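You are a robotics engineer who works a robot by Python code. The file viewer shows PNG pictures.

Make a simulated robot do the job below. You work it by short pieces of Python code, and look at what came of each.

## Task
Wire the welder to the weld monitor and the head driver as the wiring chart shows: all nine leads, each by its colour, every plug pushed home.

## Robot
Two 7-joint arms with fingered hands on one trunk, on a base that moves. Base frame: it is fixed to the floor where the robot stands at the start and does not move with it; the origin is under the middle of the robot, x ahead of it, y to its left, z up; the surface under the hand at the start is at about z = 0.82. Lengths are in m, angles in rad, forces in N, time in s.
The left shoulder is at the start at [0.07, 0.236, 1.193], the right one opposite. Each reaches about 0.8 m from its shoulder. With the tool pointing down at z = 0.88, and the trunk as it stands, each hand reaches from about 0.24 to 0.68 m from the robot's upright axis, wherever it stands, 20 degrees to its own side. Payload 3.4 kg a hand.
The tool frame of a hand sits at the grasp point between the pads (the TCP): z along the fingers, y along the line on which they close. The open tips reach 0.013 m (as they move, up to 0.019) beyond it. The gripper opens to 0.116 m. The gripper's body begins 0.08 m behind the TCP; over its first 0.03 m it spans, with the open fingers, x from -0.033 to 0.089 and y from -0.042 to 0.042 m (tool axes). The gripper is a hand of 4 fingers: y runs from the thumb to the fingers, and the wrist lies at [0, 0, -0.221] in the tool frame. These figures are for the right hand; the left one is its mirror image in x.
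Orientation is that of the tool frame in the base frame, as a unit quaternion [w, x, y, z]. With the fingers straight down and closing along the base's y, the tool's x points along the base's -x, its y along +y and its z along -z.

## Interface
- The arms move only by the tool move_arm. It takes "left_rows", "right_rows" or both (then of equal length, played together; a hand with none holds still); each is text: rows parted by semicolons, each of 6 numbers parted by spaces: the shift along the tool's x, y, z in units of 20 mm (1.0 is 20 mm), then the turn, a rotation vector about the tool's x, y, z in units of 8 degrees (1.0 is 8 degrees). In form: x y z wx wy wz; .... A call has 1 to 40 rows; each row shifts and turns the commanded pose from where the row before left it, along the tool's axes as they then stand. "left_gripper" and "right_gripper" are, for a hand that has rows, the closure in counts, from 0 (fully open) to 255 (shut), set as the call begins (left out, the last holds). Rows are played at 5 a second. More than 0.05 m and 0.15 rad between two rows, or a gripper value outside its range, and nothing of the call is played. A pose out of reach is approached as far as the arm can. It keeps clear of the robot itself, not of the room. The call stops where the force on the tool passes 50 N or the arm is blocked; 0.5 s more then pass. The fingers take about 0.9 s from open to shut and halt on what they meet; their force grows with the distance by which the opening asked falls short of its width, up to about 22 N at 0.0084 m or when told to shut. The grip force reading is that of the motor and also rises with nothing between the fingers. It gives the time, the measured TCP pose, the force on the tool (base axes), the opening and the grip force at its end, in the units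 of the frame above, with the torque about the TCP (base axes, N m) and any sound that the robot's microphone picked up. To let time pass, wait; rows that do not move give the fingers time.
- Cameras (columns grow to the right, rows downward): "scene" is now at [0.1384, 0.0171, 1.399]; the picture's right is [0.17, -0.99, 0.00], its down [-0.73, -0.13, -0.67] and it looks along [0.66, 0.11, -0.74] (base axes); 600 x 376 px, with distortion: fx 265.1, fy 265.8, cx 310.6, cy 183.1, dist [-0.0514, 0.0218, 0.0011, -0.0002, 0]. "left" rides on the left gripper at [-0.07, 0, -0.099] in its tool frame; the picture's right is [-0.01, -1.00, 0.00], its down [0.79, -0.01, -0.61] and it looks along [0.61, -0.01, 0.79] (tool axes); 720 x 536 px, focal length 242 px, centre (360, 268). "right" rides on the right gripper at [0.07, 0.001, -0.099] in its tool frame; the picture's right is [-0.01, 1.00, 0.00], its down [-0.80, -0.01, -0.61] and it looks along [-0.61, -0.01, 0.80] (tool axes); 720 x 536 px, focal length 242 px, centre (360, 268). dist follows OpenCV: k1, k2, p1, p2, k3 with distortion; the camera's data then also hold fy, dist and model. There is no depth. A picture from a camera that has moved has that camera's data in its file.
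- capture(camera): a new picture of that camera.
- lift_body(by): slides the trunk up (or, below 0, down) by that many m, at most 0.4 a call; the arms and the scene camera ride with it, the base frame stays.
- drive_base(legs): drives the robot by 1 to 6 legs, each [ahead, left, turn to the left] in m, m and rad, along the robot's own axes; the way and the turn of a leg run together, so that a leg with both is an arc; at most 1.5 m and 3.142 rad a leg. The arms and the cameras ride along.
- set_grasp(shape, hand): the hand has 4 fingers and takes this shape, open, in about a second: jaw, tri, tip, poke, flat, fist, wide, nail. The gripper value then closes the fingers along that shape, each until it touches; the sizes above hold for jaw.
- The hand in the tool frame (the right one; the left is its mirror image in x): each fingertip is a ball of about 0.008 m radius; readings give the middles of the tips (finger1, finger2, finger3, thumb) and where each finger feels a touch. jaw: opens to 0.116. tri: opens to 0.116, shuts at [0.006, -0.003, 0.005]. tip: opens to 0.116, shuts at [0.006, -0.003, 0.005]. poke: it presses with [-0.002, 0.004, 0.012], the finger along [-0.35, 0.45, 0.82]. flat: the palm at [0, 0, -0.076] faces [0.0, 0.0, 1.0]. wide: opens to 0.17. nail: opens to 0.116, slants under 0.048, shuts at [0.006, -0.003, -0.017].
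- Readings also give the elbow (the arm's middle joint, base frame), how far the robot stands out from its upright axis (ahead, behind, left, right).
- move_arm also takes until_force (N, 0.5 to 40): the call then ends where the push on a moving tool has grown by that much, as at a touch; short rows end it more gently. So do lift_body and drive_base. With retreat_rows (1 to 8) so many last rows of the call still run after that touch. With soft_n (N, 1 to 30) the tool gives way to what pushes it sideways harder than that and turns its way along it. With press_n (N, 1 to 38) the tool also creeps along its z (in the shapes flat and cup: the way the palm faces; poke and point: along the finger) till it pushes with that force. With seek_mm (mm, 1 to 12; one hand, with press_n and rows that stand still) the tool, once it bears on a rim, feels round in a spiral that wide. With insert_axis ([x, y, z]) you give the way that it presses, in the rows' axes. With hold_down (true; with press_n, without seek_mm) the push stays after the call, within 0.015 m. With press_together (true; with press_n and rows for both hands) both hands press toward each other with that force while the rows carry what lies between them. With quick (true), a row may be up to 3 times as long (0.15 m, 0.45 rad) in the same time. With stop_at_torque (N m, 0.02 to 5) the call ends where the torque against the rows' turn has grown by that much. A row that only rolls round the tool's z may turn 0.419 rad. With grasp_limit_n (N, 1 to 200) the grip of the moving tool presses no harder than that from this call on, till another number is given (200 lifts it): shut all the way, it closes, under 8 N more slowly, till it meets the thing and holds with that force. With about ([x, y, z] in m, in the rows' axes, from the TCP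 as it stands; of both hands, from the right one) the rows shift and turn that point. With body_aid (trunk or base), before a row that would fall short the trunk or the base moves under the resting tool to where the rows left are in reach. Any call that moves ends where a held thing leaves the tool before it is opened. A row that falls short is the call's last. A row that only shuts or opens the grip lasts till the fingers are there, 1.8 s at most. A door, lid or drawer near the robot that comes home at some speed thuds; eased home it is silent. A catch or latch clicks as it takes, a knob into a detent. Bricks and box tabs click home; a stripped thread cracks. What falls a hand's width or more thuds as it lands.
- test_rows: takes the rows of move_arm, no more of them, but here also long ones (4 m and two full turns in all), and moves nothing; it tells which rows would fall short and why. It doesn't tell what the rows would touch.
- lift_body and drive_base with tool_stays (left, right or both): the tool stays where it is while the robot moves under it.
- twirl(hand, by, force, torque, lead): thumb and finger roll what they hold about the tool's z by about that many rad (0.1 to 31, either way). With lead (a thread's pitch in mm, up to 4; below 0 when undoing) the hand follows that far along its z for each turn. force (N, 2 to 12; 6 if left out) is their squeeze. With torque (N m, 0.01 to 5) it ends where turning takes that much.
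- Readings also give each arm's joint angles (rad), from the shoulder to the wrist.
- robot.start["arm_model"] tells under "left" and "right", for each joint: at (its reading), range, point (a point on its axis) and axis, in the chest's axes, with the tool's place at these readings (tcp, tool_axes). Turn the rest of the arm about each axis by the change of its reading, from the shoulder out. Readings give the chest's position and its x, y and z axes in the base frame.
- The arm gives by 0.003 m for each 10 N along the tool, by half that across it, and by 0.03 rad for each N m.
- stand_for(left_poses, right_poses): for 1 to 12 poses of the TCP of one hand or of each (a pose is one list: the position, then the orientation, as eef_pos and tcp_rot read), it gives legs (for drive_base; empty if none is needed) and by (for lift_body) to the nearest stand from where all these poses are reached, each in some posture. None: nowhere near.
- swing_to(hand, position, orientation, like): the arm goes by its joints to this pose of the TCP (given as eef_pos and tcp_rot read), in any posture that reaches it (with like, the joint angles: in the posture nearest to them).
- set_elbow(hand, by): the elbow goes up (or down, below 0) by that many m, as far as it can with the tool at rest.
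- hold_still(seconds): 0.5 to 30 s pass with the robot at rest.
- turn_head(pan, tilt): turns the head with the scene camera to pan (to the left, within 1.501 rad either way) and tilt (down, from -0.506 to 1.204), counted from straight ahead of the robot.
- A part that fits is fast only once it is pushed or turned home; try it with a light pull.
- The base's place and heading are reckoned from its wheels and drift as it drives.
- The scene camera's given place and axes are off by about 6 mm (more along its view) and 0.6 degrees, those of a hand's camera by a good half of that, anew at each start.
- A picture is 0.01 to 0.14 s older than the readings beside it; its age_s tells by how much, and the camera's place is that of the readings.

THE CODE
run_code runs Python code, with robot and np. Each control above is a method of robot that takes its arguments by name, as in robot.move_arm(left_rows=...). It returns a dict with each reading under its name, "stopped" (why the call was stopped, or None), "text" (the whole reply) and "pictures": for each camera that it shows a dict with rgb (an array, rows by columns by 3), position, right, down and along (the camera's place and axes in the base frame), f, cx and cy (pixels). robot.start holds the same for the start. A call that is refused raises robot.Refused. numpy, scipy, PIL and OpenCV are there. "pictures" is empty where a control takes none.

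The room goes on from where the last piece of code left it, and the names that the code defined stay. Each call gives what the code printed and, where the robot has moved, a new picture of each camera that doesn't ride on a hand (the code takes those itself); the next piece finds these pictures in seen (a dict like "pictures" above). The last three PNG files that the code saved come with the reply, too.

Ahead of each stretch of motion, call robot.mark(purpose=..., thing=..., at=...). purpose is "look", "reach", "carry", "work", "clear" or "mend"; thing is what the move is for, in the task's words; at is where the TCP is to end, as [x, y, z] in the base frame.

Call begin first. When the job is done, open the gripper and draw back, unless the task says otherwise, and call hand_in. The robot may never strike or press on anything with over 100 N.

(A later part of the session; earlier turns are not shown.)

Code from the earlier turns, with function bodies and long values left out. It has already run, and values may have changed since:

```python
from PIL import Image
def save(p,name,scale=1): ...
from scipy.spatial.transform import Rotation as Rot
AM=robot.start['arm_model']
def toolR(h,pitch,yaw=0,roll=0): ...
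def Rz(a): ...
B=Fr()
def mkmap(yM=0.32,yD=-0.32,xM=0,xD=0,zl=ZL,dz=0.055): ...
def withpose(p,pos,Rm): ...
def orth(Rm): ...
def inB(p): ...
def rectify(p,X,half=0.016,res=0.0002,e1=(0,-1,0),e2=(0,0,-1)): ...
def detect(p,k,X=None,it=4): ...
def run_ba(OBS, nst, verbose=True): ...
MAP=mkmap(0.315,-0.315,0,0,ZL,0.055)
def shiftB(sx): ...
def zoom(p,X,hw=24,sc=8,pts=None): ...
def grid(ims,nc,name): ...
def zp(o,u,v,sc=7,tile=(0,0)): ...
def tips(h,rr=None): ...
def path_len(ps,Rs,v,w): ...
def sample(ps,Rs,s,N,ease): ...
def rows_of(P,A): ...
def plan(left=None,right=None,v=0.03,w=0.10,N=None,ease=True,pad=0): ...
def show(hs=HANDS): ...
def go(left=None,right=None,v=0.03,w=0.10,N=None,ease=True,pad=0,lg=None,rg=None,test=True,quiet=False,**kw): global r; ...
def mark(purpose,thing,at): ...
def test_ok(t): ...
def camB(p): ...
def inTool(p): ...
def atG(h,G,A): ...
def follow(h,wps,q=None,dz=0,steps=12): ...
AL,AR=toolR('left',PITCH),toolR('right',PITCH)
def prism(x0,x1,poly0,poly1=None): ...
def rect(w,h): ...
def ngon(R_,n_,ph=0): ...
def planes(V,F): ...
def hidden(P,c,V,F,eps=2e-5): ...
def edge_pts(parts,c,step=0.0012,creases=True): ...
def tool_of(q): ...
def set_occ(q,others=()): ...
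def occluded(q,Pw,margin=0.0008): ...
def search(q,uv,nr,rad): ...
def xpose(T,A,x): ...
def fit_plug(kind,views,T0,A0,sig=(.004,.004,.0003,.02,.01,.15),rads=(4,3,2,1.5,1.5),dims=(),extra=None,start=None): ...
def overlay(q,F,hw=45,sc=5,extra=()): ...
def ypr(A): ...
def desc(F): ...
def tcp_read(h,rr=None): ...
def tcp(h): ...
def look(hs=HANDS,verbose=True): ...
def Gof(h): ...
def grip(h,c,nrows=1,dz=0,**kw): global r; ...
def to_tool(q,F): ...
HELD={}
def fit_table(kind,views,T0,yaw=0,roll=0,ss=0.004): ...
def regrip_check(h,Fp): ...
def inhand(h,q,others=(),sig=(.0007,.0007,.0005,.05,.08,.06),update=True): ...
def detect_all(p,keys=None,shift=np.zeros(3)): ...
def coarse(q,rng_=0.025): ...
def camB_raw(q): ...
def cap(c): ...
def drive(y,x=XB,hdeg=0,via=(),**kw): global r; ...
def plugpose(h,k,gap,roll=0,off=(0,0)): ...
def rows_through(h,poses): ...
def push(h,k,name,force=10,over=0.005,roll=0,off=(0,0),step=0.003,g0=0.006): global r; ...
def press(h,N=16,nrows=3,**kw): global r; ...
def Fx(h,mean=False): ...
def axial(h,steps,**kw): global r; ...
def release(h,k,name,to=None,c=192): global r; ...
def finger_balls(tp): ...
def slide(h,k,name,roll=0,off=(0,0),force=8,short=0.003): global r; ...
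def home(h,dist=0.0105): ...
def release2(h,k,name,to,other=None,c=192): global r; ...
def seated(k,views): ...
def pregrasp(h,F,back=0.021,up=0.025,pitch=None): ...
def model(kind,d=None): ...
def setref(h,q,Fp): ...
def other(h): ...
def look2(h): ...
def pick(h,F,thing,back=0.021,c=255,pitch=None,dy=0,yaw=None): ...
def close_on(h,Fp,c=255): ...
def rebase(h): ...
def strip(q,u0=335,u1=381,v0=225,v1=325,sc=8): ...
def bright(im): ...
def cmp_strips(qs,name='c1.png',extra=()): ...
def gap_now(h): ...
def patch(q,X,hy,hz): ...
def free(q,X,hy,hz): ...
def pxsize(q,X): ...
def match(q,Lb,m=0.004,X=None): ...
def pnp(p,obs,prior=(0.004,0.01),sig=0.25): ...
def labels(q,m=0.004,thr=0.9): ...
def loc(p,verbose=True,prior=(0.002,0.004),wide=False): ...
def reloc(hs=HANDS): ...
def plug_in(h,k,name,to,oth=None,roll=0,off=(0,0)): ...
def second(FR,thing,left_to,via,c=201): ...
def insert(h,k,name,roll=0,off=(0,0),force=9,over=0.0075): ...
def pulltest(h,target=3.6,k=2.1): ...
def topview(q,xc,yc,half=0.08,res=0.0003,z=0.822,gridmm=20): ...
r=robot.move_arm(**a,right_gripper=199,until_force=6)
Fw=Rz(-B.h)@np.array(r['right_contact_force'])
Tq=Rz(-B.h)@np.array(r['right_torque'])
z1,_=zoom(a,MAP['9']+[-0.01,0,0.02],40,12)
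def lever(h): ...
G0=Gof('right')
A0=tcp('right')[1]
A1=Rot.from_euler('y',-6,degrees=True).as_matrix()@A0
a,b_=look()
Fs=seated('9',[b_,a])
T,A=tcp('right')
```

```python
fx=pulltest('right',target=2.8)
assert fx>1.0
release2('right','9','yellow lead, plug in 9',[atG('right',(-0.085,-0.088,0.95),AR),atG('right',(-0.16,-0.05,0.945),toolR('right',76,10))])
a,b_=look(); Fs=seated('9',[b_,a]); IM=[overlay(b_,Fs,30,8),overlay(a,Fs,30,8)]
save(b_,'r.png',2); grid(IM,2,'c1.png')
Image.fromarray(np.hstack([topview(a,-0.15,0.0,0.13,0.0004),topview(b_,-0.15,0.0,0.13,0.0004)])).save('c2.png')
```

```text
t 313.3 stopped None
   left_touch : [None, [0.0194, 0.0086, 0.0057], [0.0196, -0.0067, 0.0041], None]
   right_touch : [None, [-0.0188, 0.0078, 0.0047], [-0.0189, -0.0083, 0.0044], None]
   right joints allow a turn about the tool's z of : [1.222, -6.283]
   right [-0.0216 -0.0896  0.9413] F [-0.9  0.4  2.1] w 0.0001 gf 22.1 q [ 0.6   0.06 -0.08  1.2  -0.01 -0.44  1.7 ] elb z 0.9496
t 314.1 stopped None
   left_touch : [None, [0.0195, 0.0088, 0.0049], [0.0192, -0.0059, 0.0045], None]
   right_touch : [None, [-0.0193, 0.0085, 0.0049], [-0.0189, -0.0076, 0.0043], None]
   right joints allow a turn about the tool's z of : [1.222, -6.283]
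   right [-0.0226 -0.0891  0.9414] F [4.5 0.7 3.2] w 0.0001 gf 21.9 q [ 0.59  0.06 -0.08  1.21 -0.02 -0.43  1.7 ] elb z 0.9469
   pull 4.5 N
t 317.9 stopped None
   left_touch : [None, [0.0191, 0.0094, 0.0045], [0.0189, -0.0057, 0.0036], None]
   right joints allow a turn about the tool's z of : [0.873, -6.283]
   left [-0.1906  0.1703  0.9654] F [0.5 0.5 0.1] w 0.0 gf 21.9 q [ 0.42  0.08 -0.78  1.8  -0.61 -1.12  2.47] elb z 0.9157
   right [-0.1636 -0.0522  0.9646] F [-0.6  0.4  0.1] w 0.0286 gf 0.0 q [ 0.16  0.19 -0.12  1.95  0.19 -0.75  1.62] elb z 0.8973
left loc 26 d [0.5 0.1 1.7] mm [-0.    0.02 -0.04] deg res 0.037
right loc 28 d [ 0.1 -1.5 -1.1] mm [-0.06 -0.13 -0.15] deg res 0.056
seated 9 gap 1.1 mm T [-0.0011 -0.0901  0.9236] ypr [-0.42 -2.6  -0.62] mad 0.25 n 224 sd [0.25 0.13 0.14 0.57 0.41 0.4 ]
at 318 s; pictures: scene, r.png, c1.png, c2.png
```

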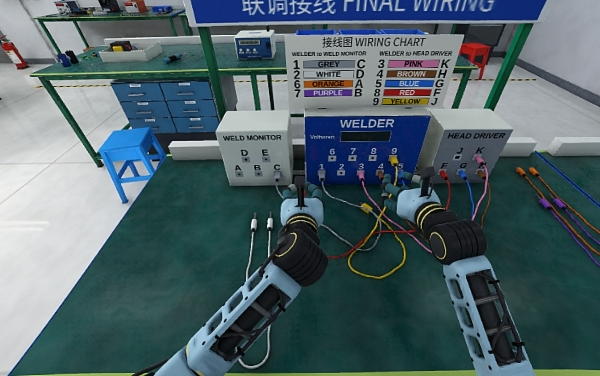

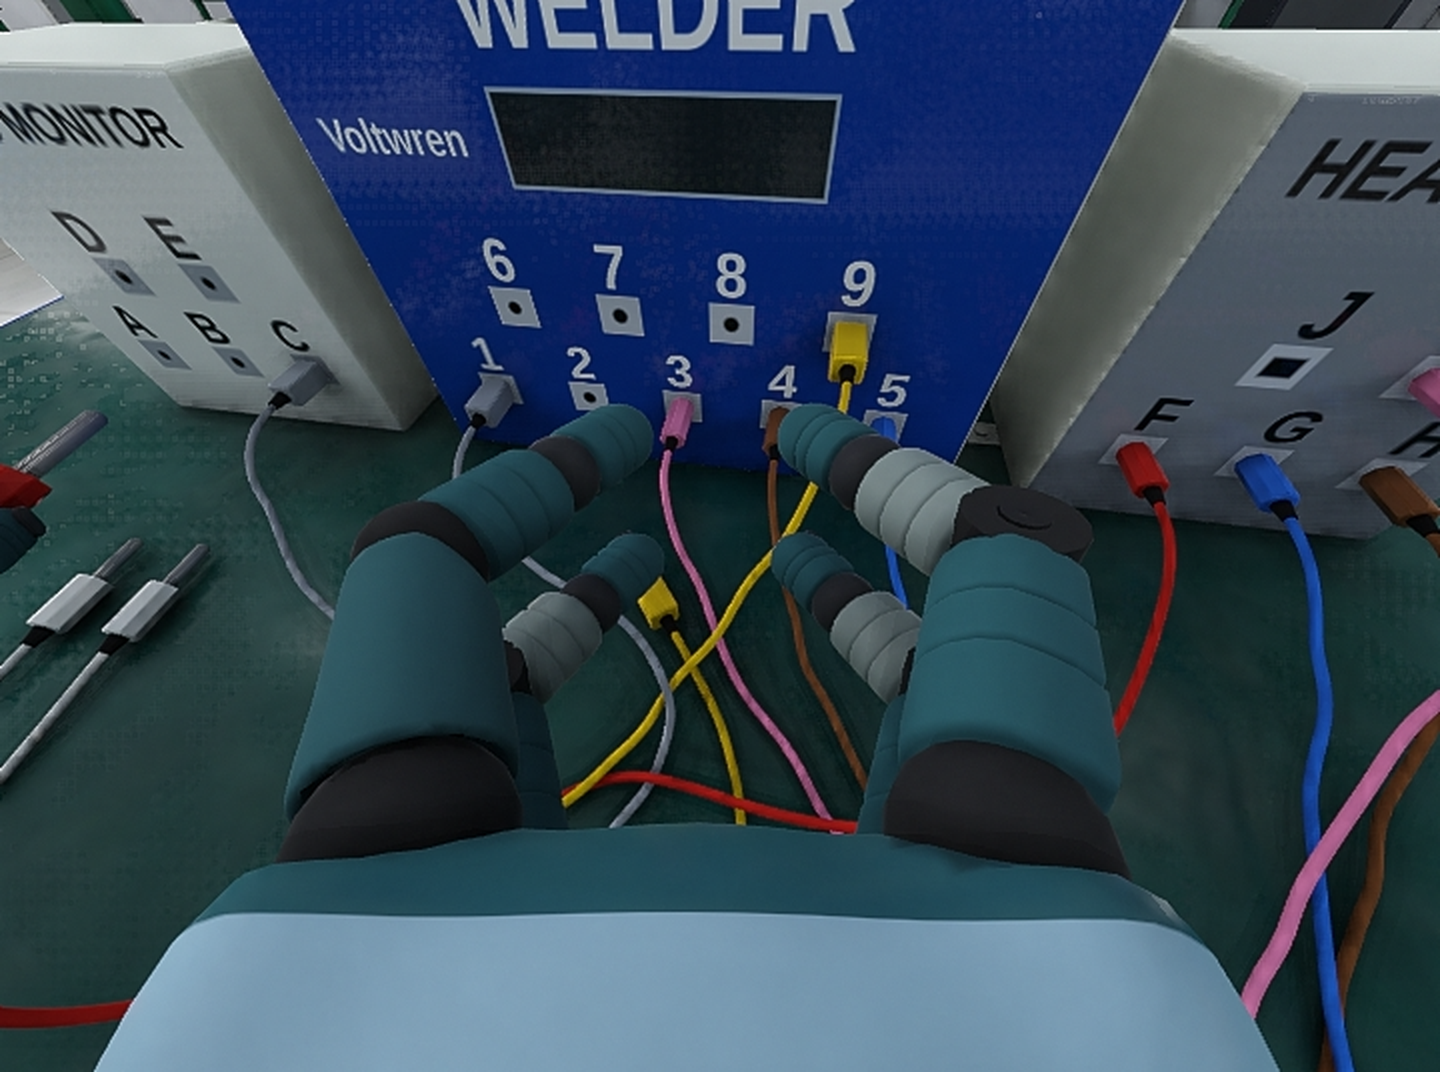

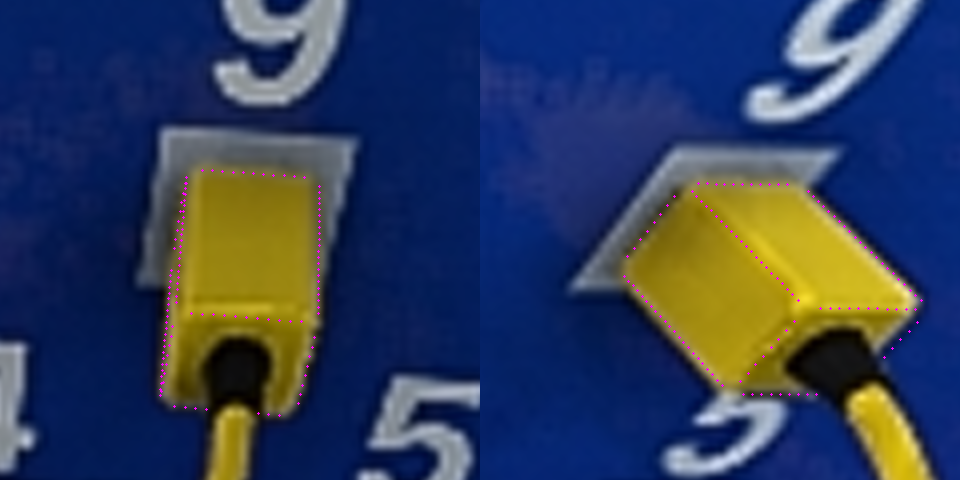

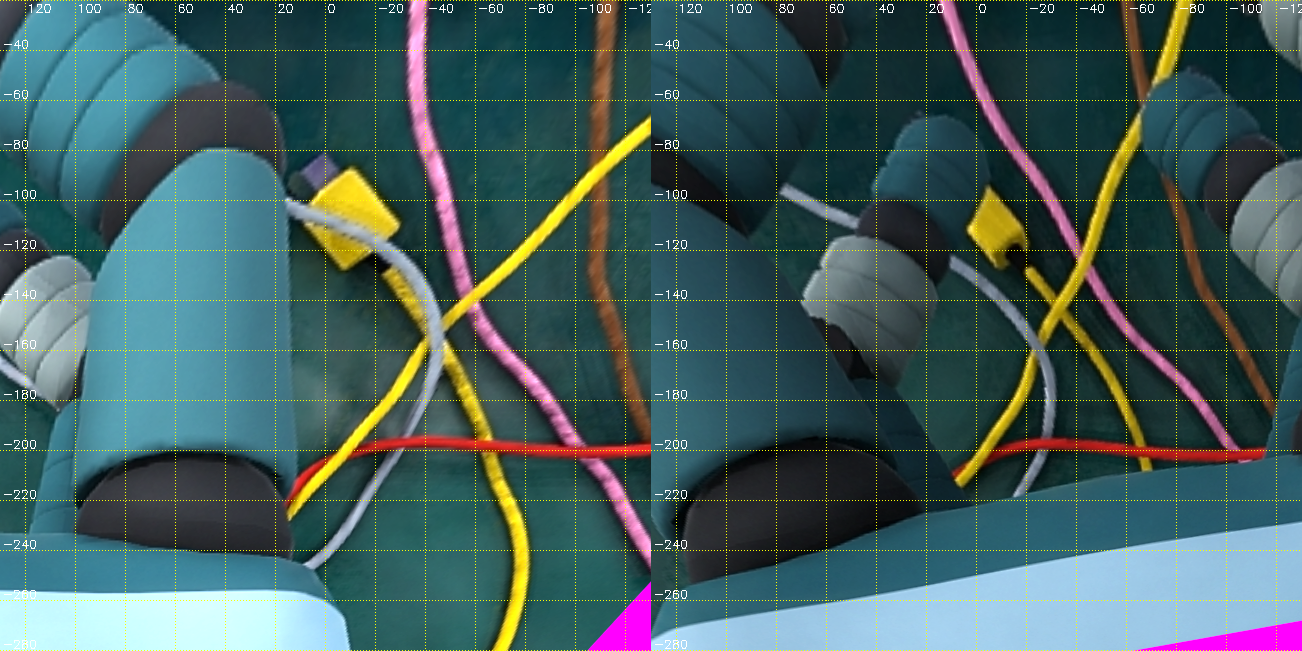

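```python
YR=fit_table('rj',[a,b_],(-0.098,0.0),35); print(desc(YR))
IM=[overlay(a,YR,50,5),overlay(b_,YR,50,5)]; grid(IM,2,'c1.png')
def curve3(qa,pa,qb,pb):
    # pa, pb: polylines as table-plane (x,y) points seen from the two views; returns 3D points
    out=[]
    pb=np.array(pb); t=np.linspace(0,len(pb)-1,200); PB=np.c_[np.interp(t,range(len(pb)),pb[:,0]),np.interp(t,range(len(pb)),pb[:,1]),np.full(200,.822)]
    for p in pa:
        ca,cb=qa['position'],qb['position']; da=np.r_[p,.822]-ca; best=None
        for P in PB:
            db=P-cb; s=np.linalg.lstsq(np.c_[da,-db],cb-ca,rcond=None)[0]; e=np.linalg.norm(ca+s[0]*da-cb-s[1]*db)
            if 0.6<s[0]<1.05 and (best is None or e<best[0]): best=(e,ca+s[0]*da)
        out.append(best[1])
    return np.array(out)
gl=[(-.102,.014),(-.110,-.005),(-.120,-.024),(-.133,-.038),(-.155,-.045)]
gr=[(-.095,.077),(-.110,.048),(-.124,.009),(-.135,-.008),(-.150,-.022),(-.175,-.029),(-.2,-.026)]
C3=curve3(a,gl,b_,gr); print(C3); print(((C3-YR['T'])@YR['A']*1000).round(0))
pg=pregrasp('right',YR,0.022,0.04,76)
follow('right',[pg,atG('right',YR['T']-YR['A'][:,0]*0.022,pg[1])]); print(np.array(AM['right']['range']).round(2).tolist())
```

```text
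T [-0.0996  0.0039  0.8267] ypr [39.36  0.05 -0.08] mad 0.17 n 192 sd [0.12 0.24 0.16 0.83 0.22 0.56]
[[-0.126   0.0367  0.8567]
 [-0.133   0.0206  0.857 ]
 [-0.1385  0.0003  0.852 ]
 [-0.1474 -0.0156  0.8477]
 [-0.164  -0.0277  0.8412]]
[[  0.  42.  30.]
 [-15.  34.  30.]
 [-32.  22.  25.]
 [-49.  15.  21.]
 [-70.  16.  15.]]
right [ 0.46  0.46 -0.4   1.32  1.54 -0.54  0.56] 0.0 elbow [-0.587 -0.205  0.947] wrist [-0.287 -0.15   0.94 ]
right [ 0.46  0.37 -0.36  1.17  1.65 -0.55  0.32] 0.0 elbow [-0.583 -0.183  0.939] wrist [-0.283 -0.147  0.9  ]
[[-1.15, 2.97], [-0.4, 2.57], [-2.57, 2.57], [0.03, 2.51], [-2.86, 2.86], [-2.01, 2.01], [-3.0, 3.0]]
at 318 s; pictures: c1.png
```

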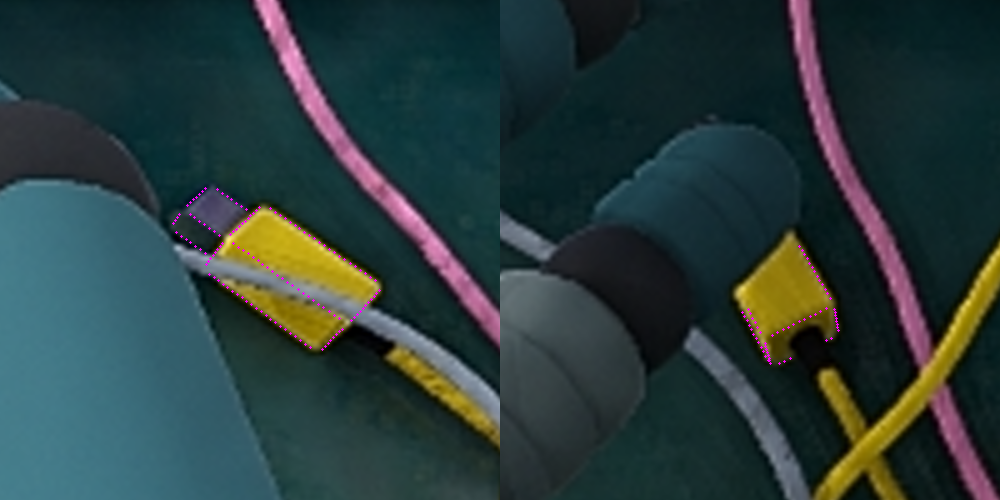

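```python
pg=pregrasp('right',YR,0.020,0.04,76.5)
mark("reach","yellow lead, second plug",pg[0])
go(right=[atG('right',(-0.128,-0.02,0.905),toolR('right',76.5,32)),pg],v=0.018,rg=201)
a,b_=look()
YR=fit_table('rj',[b_],YR['T'],ypr(YR['A'])[0]); print(desc(YR))
save(b_,'r.png',2); grid([overlay(b_,YR,50,5)],1,'c1.png')
```

```text
t 320.5 stopped None
   left_touch : [None, [0.0183, 0.0083, 0.0048], [0.0191, -0.0065, 0.0041], None]
   right joints allow a turn about the tool's z of : [3.142, -3.491]
   right [-0.12   -0.0097  0.8865] F [ 0.1  0.3 -0.1] w 0.0247 gf 0.1 q [ 0.48  0.52 -0.49  1.34  1.64 -0.46  0.55] elb z 0.9569
left loc 26 d [0.5 0.1 1.7] mm [ 0.    0.02 -0.03] deg res 0.038
right loc 13 d [ 1.4 -0.7 -1.8] mm [-0.01  0.01 -0.02] deg res 0.048
T [-0.0993  0.0036  0.8266] ypr [39.65  0.06 -0.23] mad 0.15 n 107 sd [0.18 0.12 0.19 0.89 0.22 0.27]
at 320 s; pictures: scene, r.png, c1.png
```

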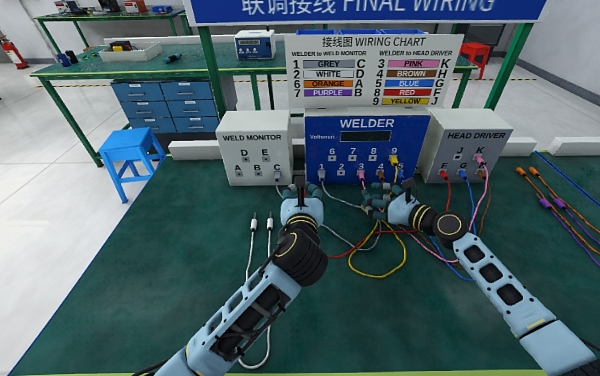

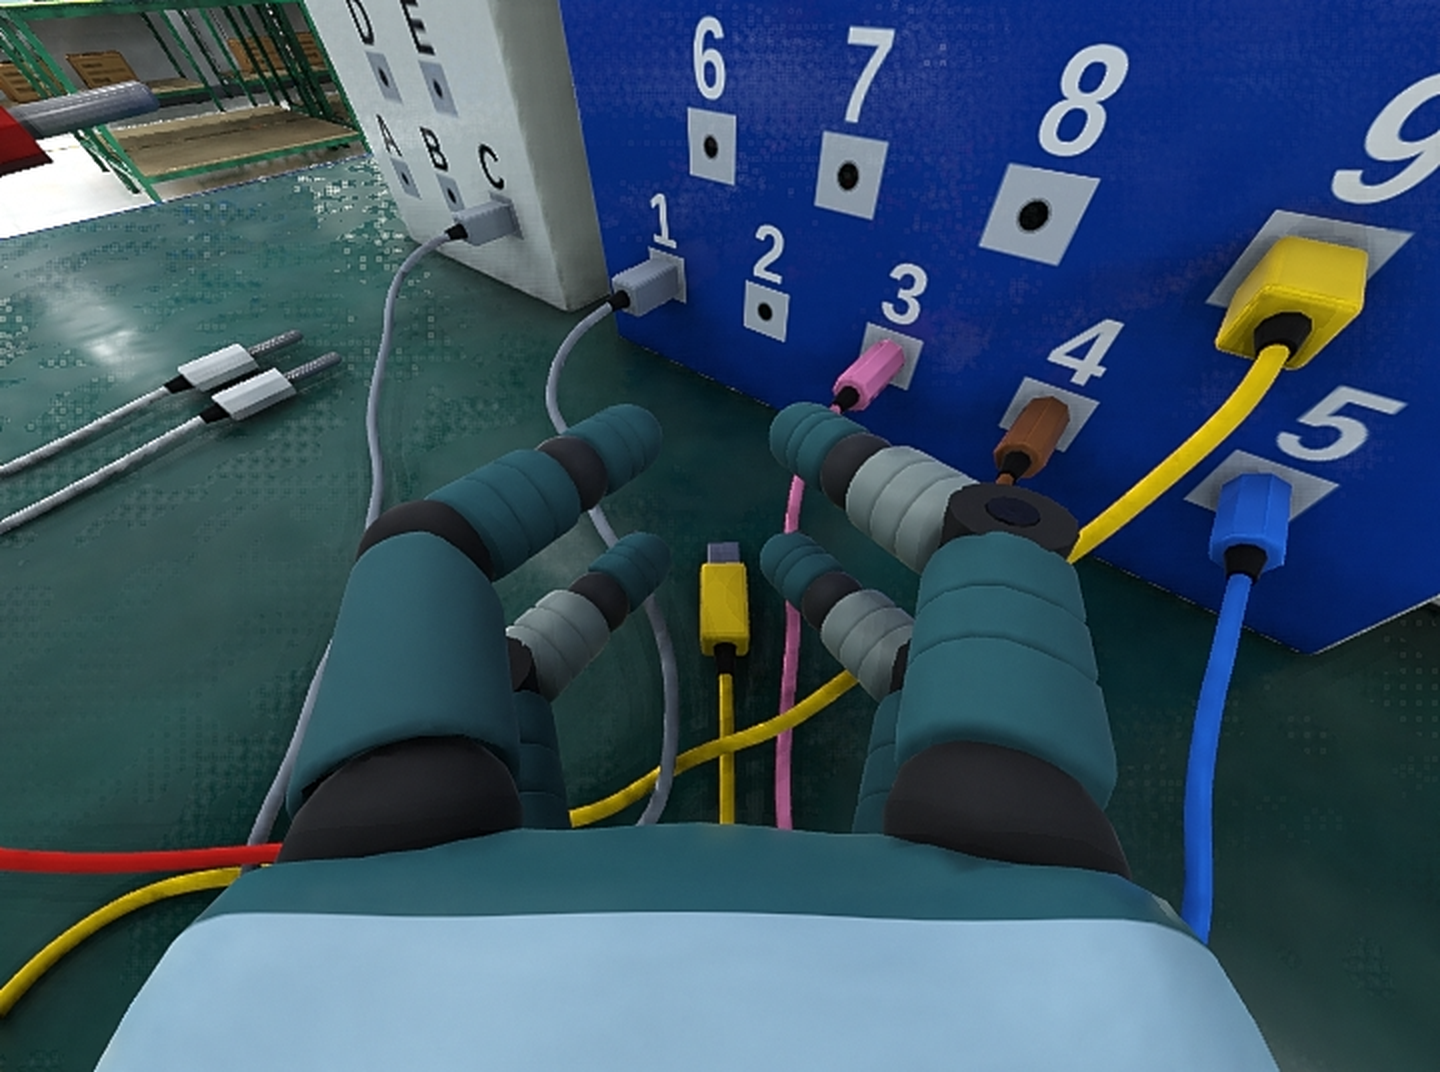

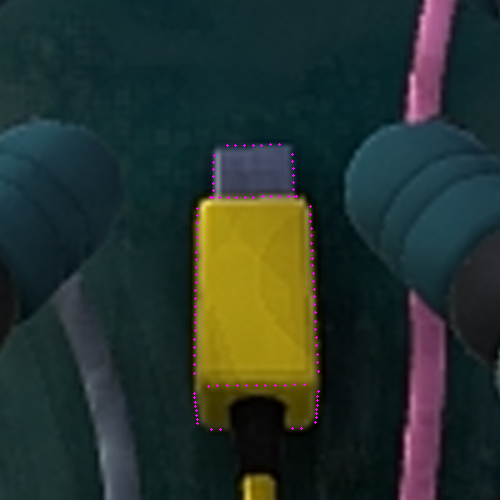

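```python
def land(h,F,thing,back=0.022,pitch=76.5,c=None,dy=0,yaw=None,force=3.5):
    yaw=ypr(F['A'])[0] if yaw is None else yaw; A=toolR(h,pitch,yaw); G=F['T']-F['A'][:,0]*back+F['A'][:,1]*dy; G[2]=0.8268
    mark("reach",thing,atG(h,G,A)[0])
    go(**{h:[atG(h,G+[0,0,0.016],A),atG(h,G,A)]},**({h[0]+'g':c} if c else {}),v=0.005,w=0.05,ease=False,until_force=force)
    q,o=look2(h); Fp=fit_table(F['kind'],[q],F['T'],ypr(F['A'])[0],ypr(F['A'])[2]); Gn=Gof(h); d=Rz(-np.radians(ypr(Fp['A'])[0]))@(Gn-Fp['T'])
    print('grip point in plug frame',d*1000,q['nsock'],desc(Fp)); return q,Fp,d
q,Fp,d=land('right',YR,'yellow lead, second plug',c=209)
save(q,'r.png',2); z=overlay(q,Fp,70,6); Image.fromarray(np.clip(z*1.6,0,255).astype('uint8')).save('c1.png')
```

```text
t 322.9 stopped stopped in row 8 (right hand): the force on the tool changed by as much as was asked; the commanded pose now lies on the row's line, as far along as the tool got
   left_touch : [None, [0.0191, 0.009, 0.0044], [0.0182, -0.0065, 0.0039], None]
   right joints allow a turn about the tool's z of : [3.316, -3.316]
   stopped in row 8 (right hand) : the force on the tool changed by as much as was asked; the commanded pose now lies on the row's line, as far along as the tool got
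   right [-0.1178 -0.0082  0.8492] F [ 0.4 -1.2  2.8] w 0.0198 gf 0.0 q [ 0.47  0.43 -0.43  1.2   1.74 -0.51  0.31] elb z 0.9447
grip point in plug frame [-23.7813   1.5808   3.3725] 8 T [-0.0999  0.0085  0.8269] ypr [52.01 -0.01 -0.26] mad 0.31 n 129 sd [0.25 0.09 0.19 0.59 0.22 0.26]
at 323 s; pictures: scene, r.png, c1.png
```

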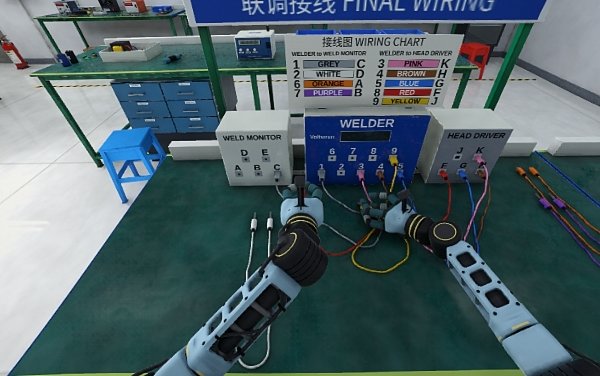

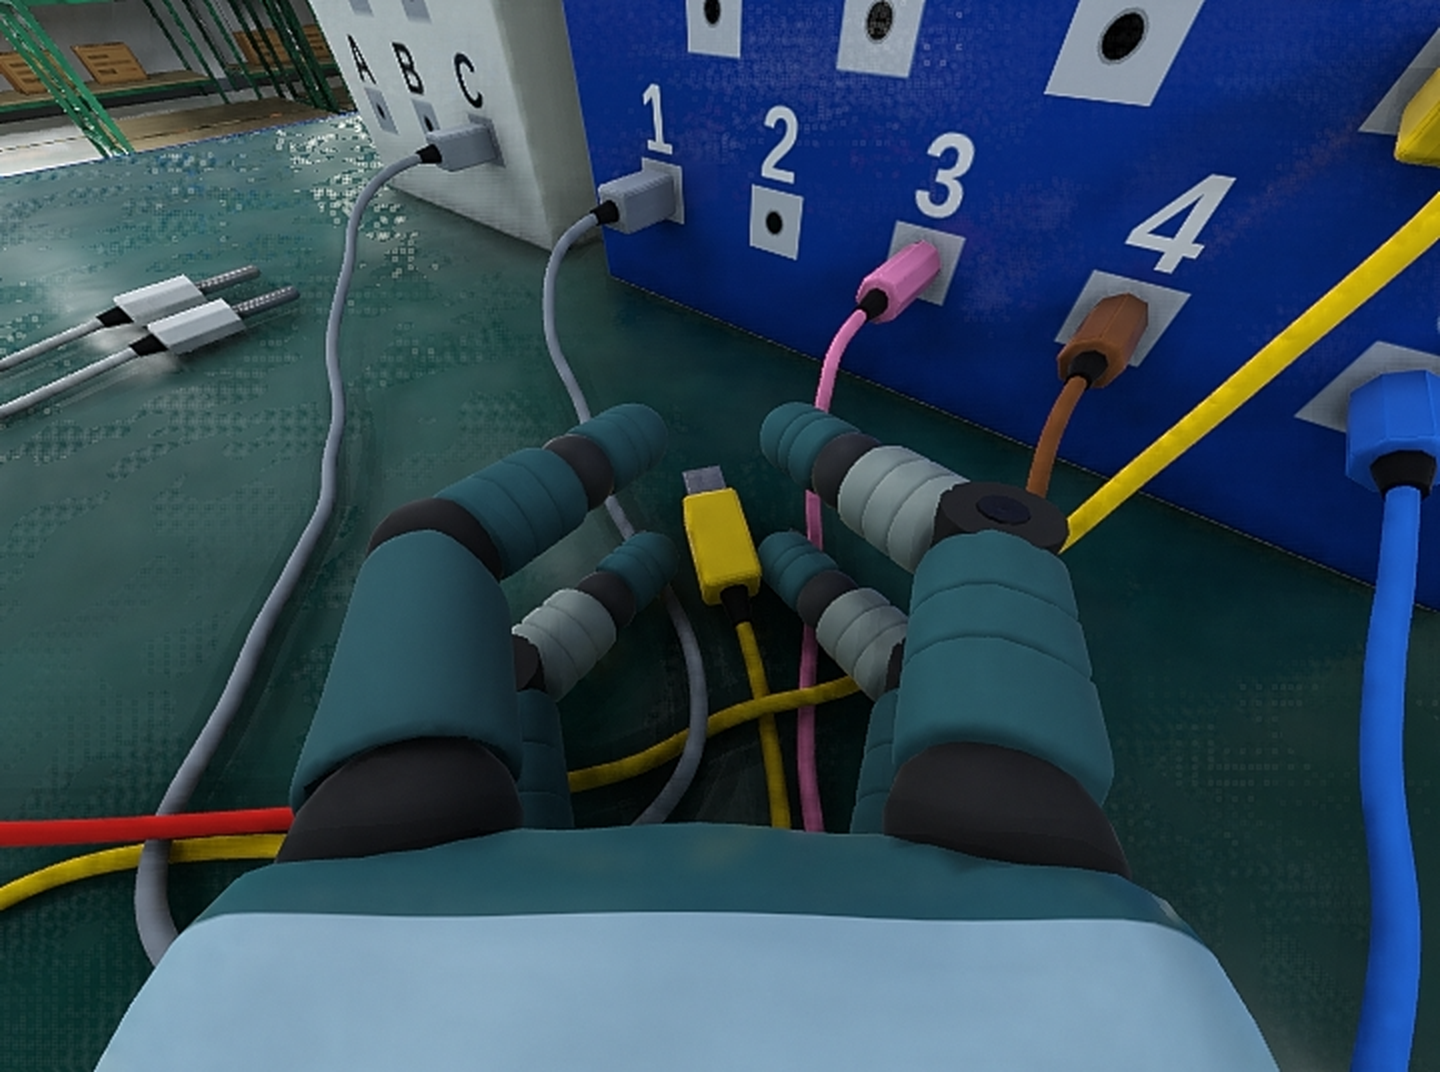

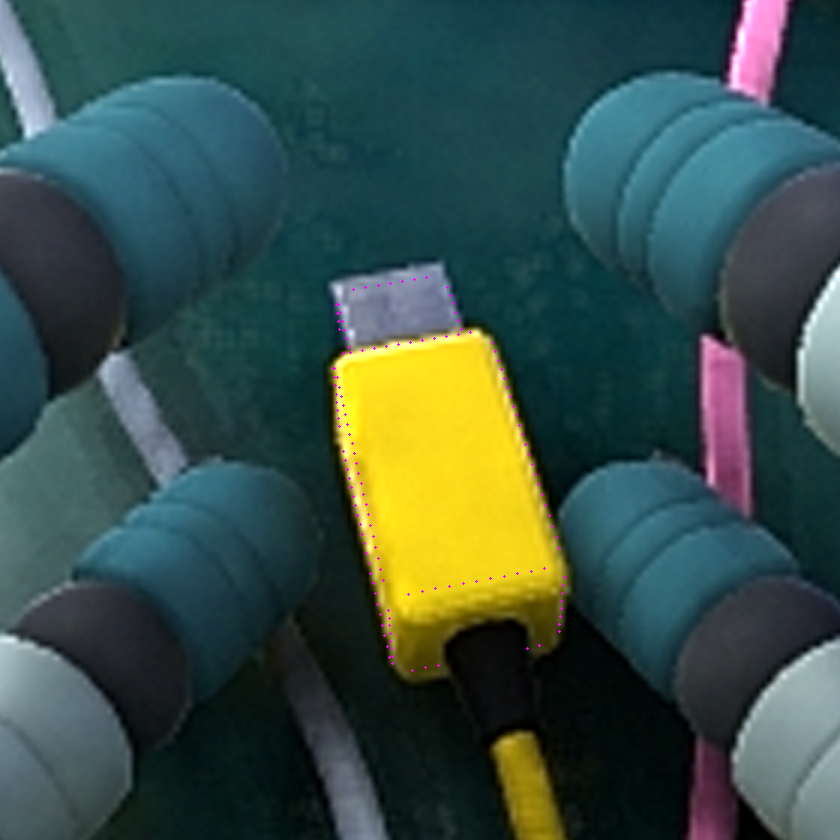

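```python
a,b_=look()
for views in ([b_],[b_,a]):
    Ff=fit_plug('rj',views,Fp['T']+[0,0,0.002],Fp['A'],sig=(.004,.004,.004,.15,.15,.15),rads=(4,3,2,1.5,1.5)); print(desc(Ff))
    print(Ff['A'].T@(Gof('right')-Ff['T'])*1000)
grid([overlay(b_,Ff,45,6),overlay(a,Ff,45,6)],2,'c1.png'); save(a,'l.png',2)
print(Gof('right'), ypr(tcp('right')[1]@AR.T)); lever('right'); print(Rz(-B.h)@np.array(r['right_torque']))
```

```text
left loc 26 d [0.6 0.1 1.6] mm [ 0.    0.02 -0.03] deg res 0.038
right loc 8 d [ 1.1 -0.8 -1.6] mm [ 0.06 -0.09 -0.16] deg res 0.032
T [-0.1017  0.0069  0.8301] ypr [52.18 -4.49 -2.24] mad 0.23 n 140 sd [0.51 0.1  0.54 0.72 0.67 0.28]
[-21.3346   1.1357   1.8202]
T [-0.1015  0.0072  0.8298] ypr [52.29 -4.75 -1.54] mad 0.26 n 250 sd [0.12 0.07 0.15 0.6  0.51 0.25]
[-21.6194   1.2228   2.2892]
[-0.1158 -0.0092  0.8302] [39.81 -1.59 -0.16]
   F [ 0.4 -1.2  2.8] lever z mm -17.9
[-0.0982 -0.0075  0.02  ]
at 323 s; pictures: c1.png, l.png
```

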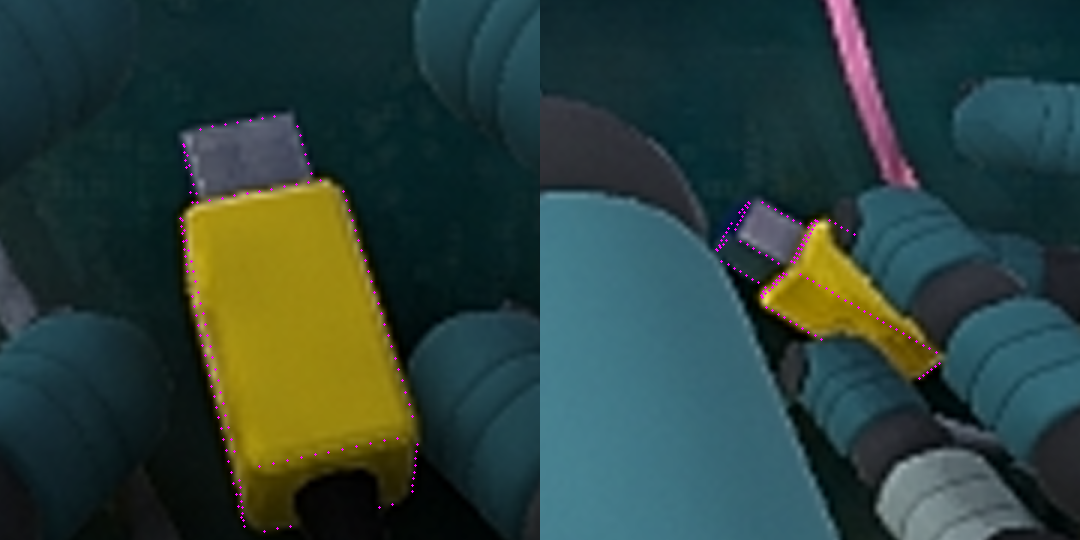

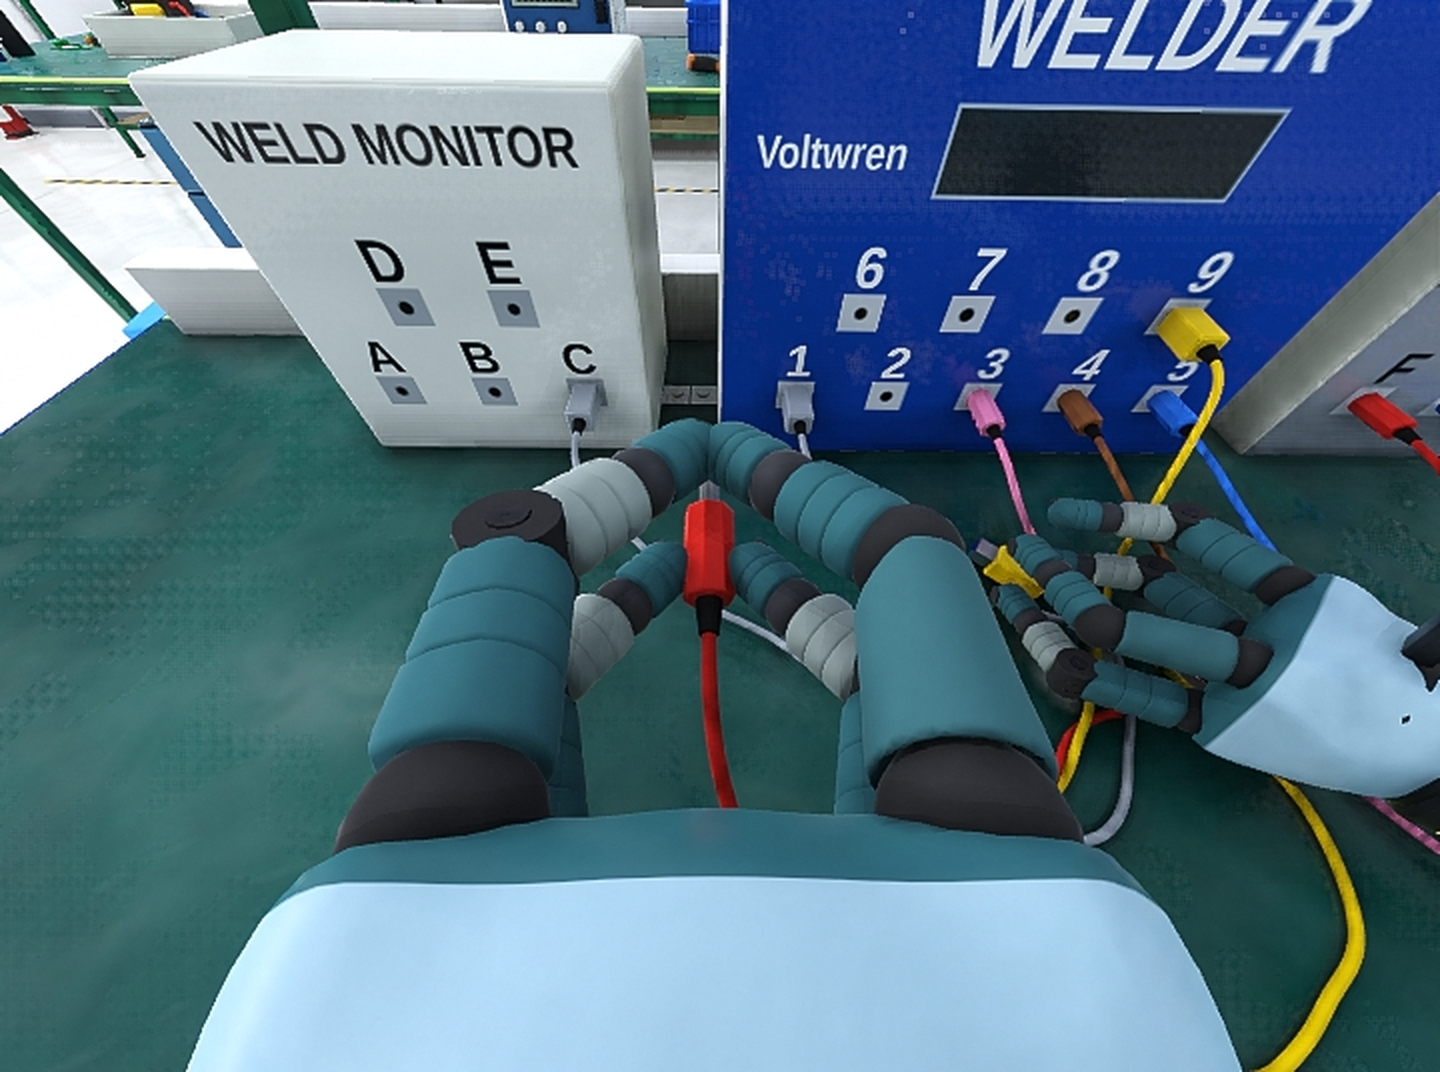

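```python
G0=Gof('right'); A1=toolR('right',77.5,49)
Gt=Ff['T']-Ff['A'][:,0]*0.0225-Ff['A'][:,1]*0.0005; Gt[2]=G0[2]-0.0008
go(right=[atG('right',Gt,A1)],N=3,ease=False,until_force=5)
a,b_=look(verbose=False)
Ff=fit_plug('rj',[b_,a],Ff['T'],Ff['A'],sig=(.004,.004,.004,.15,.15,.15),rads=(4,3,2,1.5,1.5)); print(desc(Ff))
d=Ff['A'].T@(Gof('right')-Ff['T']); print(d*1000)
if abs(d[0]+0.022)<0.003 and abs(d[1])<0.003 and d[2]<0.003 and abs(ypr(Ff['A'])[0]-49)<9:
    grip('right',255,3)
    a,b_=look(verbose=False)
    Fq=fit_plug('rj',[b_,a],Ff['T'],Ff['A'],sig=(.003,.003,.002,.1,.1,.1),rads=(4,3,2,1.5,1.5)); print('ref',desc(Fq), Fq['A'].T@(Gof('right')-Fq['T'])*1000)
    HELD['right']=dict(kind='rj',ref=to_tool(b_,Fq),cur=to_tool(b_,Fq),q0=b_,F0=Fq); Ff=Fq
grid([overlay(b_,Ff,45,6),overlay(a,Ff,45,6)],2,'c1.png'); save(b_,'r.png',2)
```

```text
t 324.2 stopped None
   left_touch : [None, [0.0185, 0.0091, 0.005], [0.0189, -0.0063, 0.0035], None]
   right joints allow a turn about the tool's z of : [3.316, -2.967]
   right [-0.116  -0.0113  0.8498] F [-0.2 -0.   2. ] w 0.0198 gf 0.0 q [ 0.57  0.38 -0.36  0.98  1.88 -0.78  0.07] elb z 0.958
T [-0.1049  0.0091  0.8292] ypr [62.21 -4.06 -1.24] mad 0.26 n 254 sd [0.11 0.07 0.14 0.61 0.47 0.24]
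[-22.7276  -0.6459   1.937 ]
at 324 s; pictures: scene, c1.png, r.png
```

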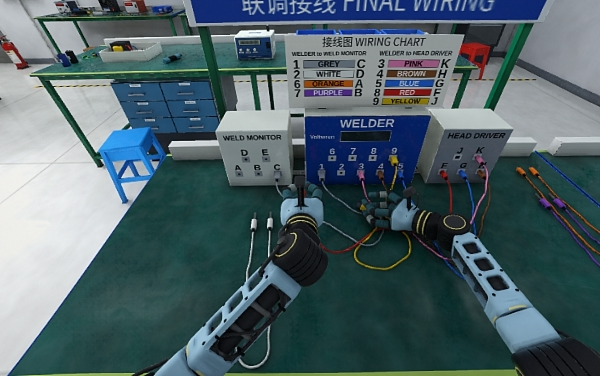

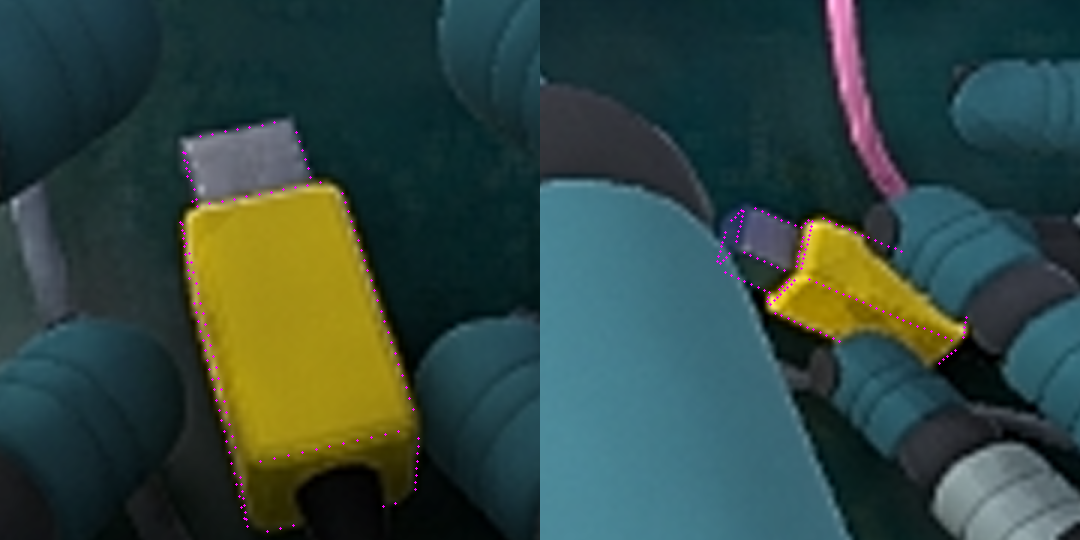

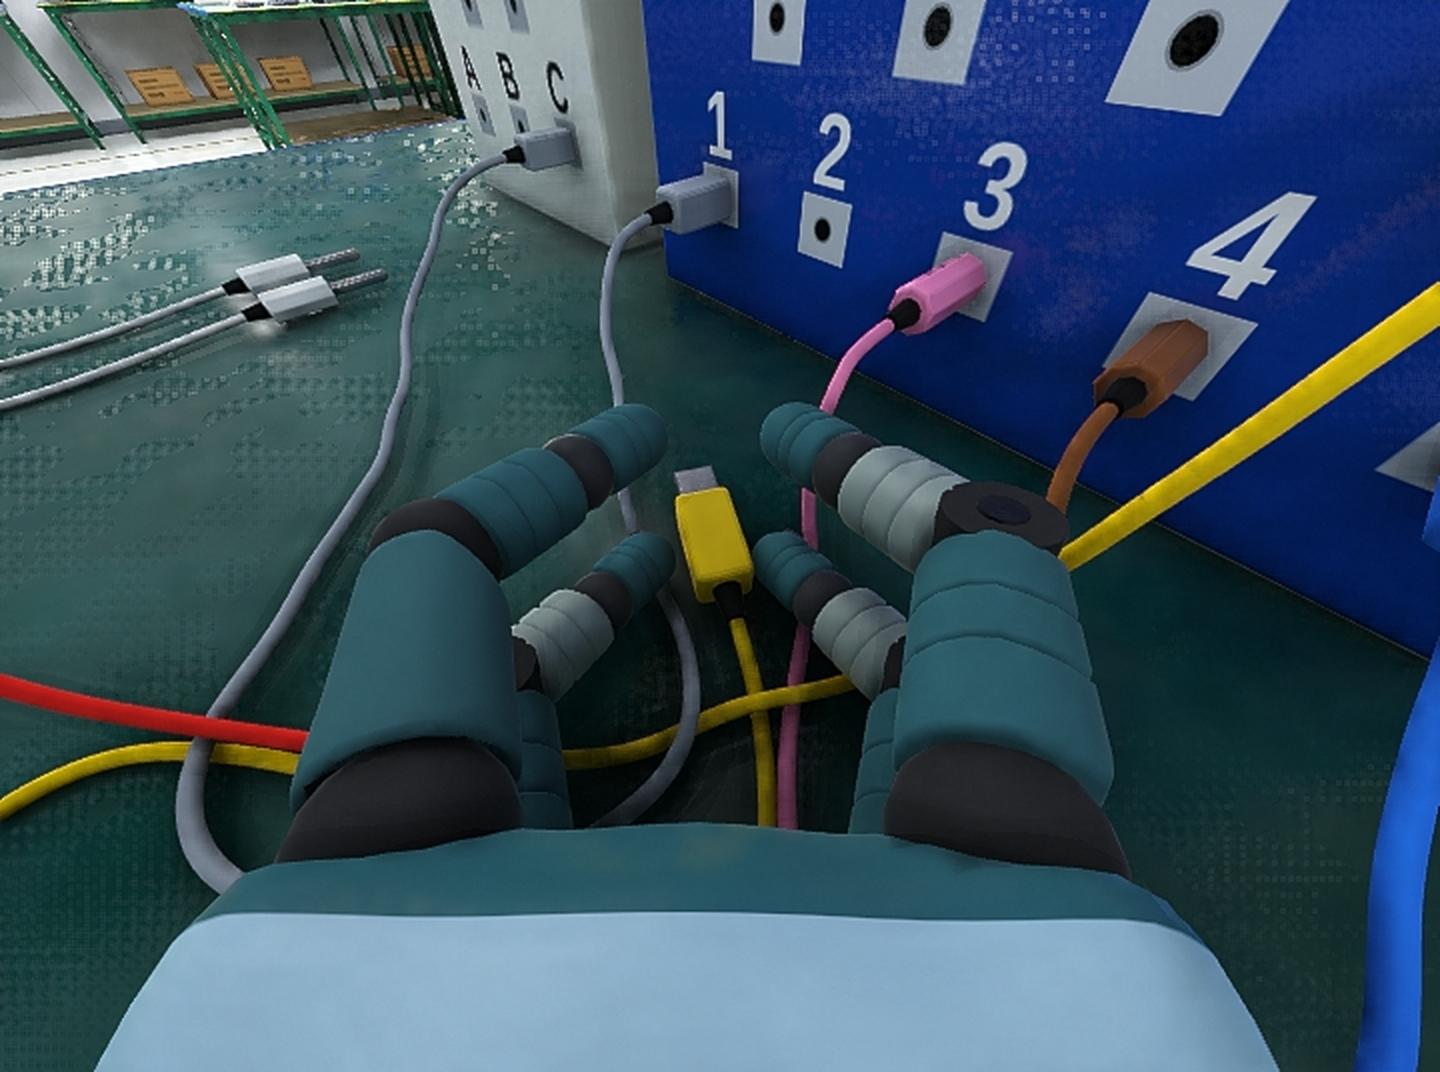

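```python
grip('right',255,3)
a,b_=look(verbose=False)
best=None
for yw in (0,-5,-10):
    A0=Rz(np.radians(yw))@Ff['A']; G=Gof('right'); T0=G+A0@[0.0225,0,-0.002]
    Fq=fit_plug('rj',[b_,a],T0,A0,sig=(.003,.003,.002,.1,.1,.1),rads=(4,3,2,1.5,1.5)); print(desc(Fq), Fq['A'].T@(G-Fq['T'])*1000)
    if best is None or Fq['mad']<best['mad']: best=Fq
Fq=best; HELD['right']=dict(kind='rj',ref=to_tool(b_,Fq),cur=to_tool(b_,Fq),q0=b_,F0=Fq)
print(ypr(tcp('right')[1]@AR.T))
grid([overlay(b_,Fq,45,6),overlay(a,Fq,45,6)],2,'c1.png'); save(b_,'r.png',2)
```

```text
t 326.1 stopped None
   left_mean force : [-0.06, 0.08, -0.16]
   left_touch : [None, [0.0189, 0.0087, 0.0045], [0.0191, -0.0059, 0.0039], None]
   right_mean force : [0.26, -0.23, 2.48]
   right_touch : [None, [-0.0191, 0.0076, 0.0042], [-0.0186, -0.0088, 0.0054], None]
   right joints allow a turn about the tool's z of : [3.316, -2.967]
   right [-0.1158 -0.0112  0.85  ] F [-0.1  0.4  2.6] w 0.0 gf 22.0 q [ 0.57  0.38 -0.36  0.98  1.88 -0.78  0.07] elb z 0.958
   tips [[0.0184, 0.0072, 0.0062], [-0.0194, 0.0117, 0.0032], [-0.0191, -0.0137, 0.005], [0.0188, -0.0024, 0.0048]]
T [-0.104   0.0081  0.8297] ypr [56.42 -6.57 -1.15] mad 0.19 n 171 sd [0.11 0.17 0.2  1.28 0.65 0.39] [-21.8932  -1.8038   2.5492]
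T [-0.104   0.0081  0.8297] ypr [56.37 -6.54 -1.27] mad 0.20 n 171 sd [0.11 0.17 0.2  1.29 0.63 0.4 ] [-21.8906  -1.8048   2.5503]
T [-0.104   0.008   0.8297] ypr [56.29 -6.48 -1.4 ] mad 0.20 n 171 sd [0.11 0.17 0.2  1.3  0.63 0.4 ] [-21.8863  -1.8081   2.548 ]
[49.   -2.62  0.33]
at 326 s; pictures: scene, c1.png, r.png
```

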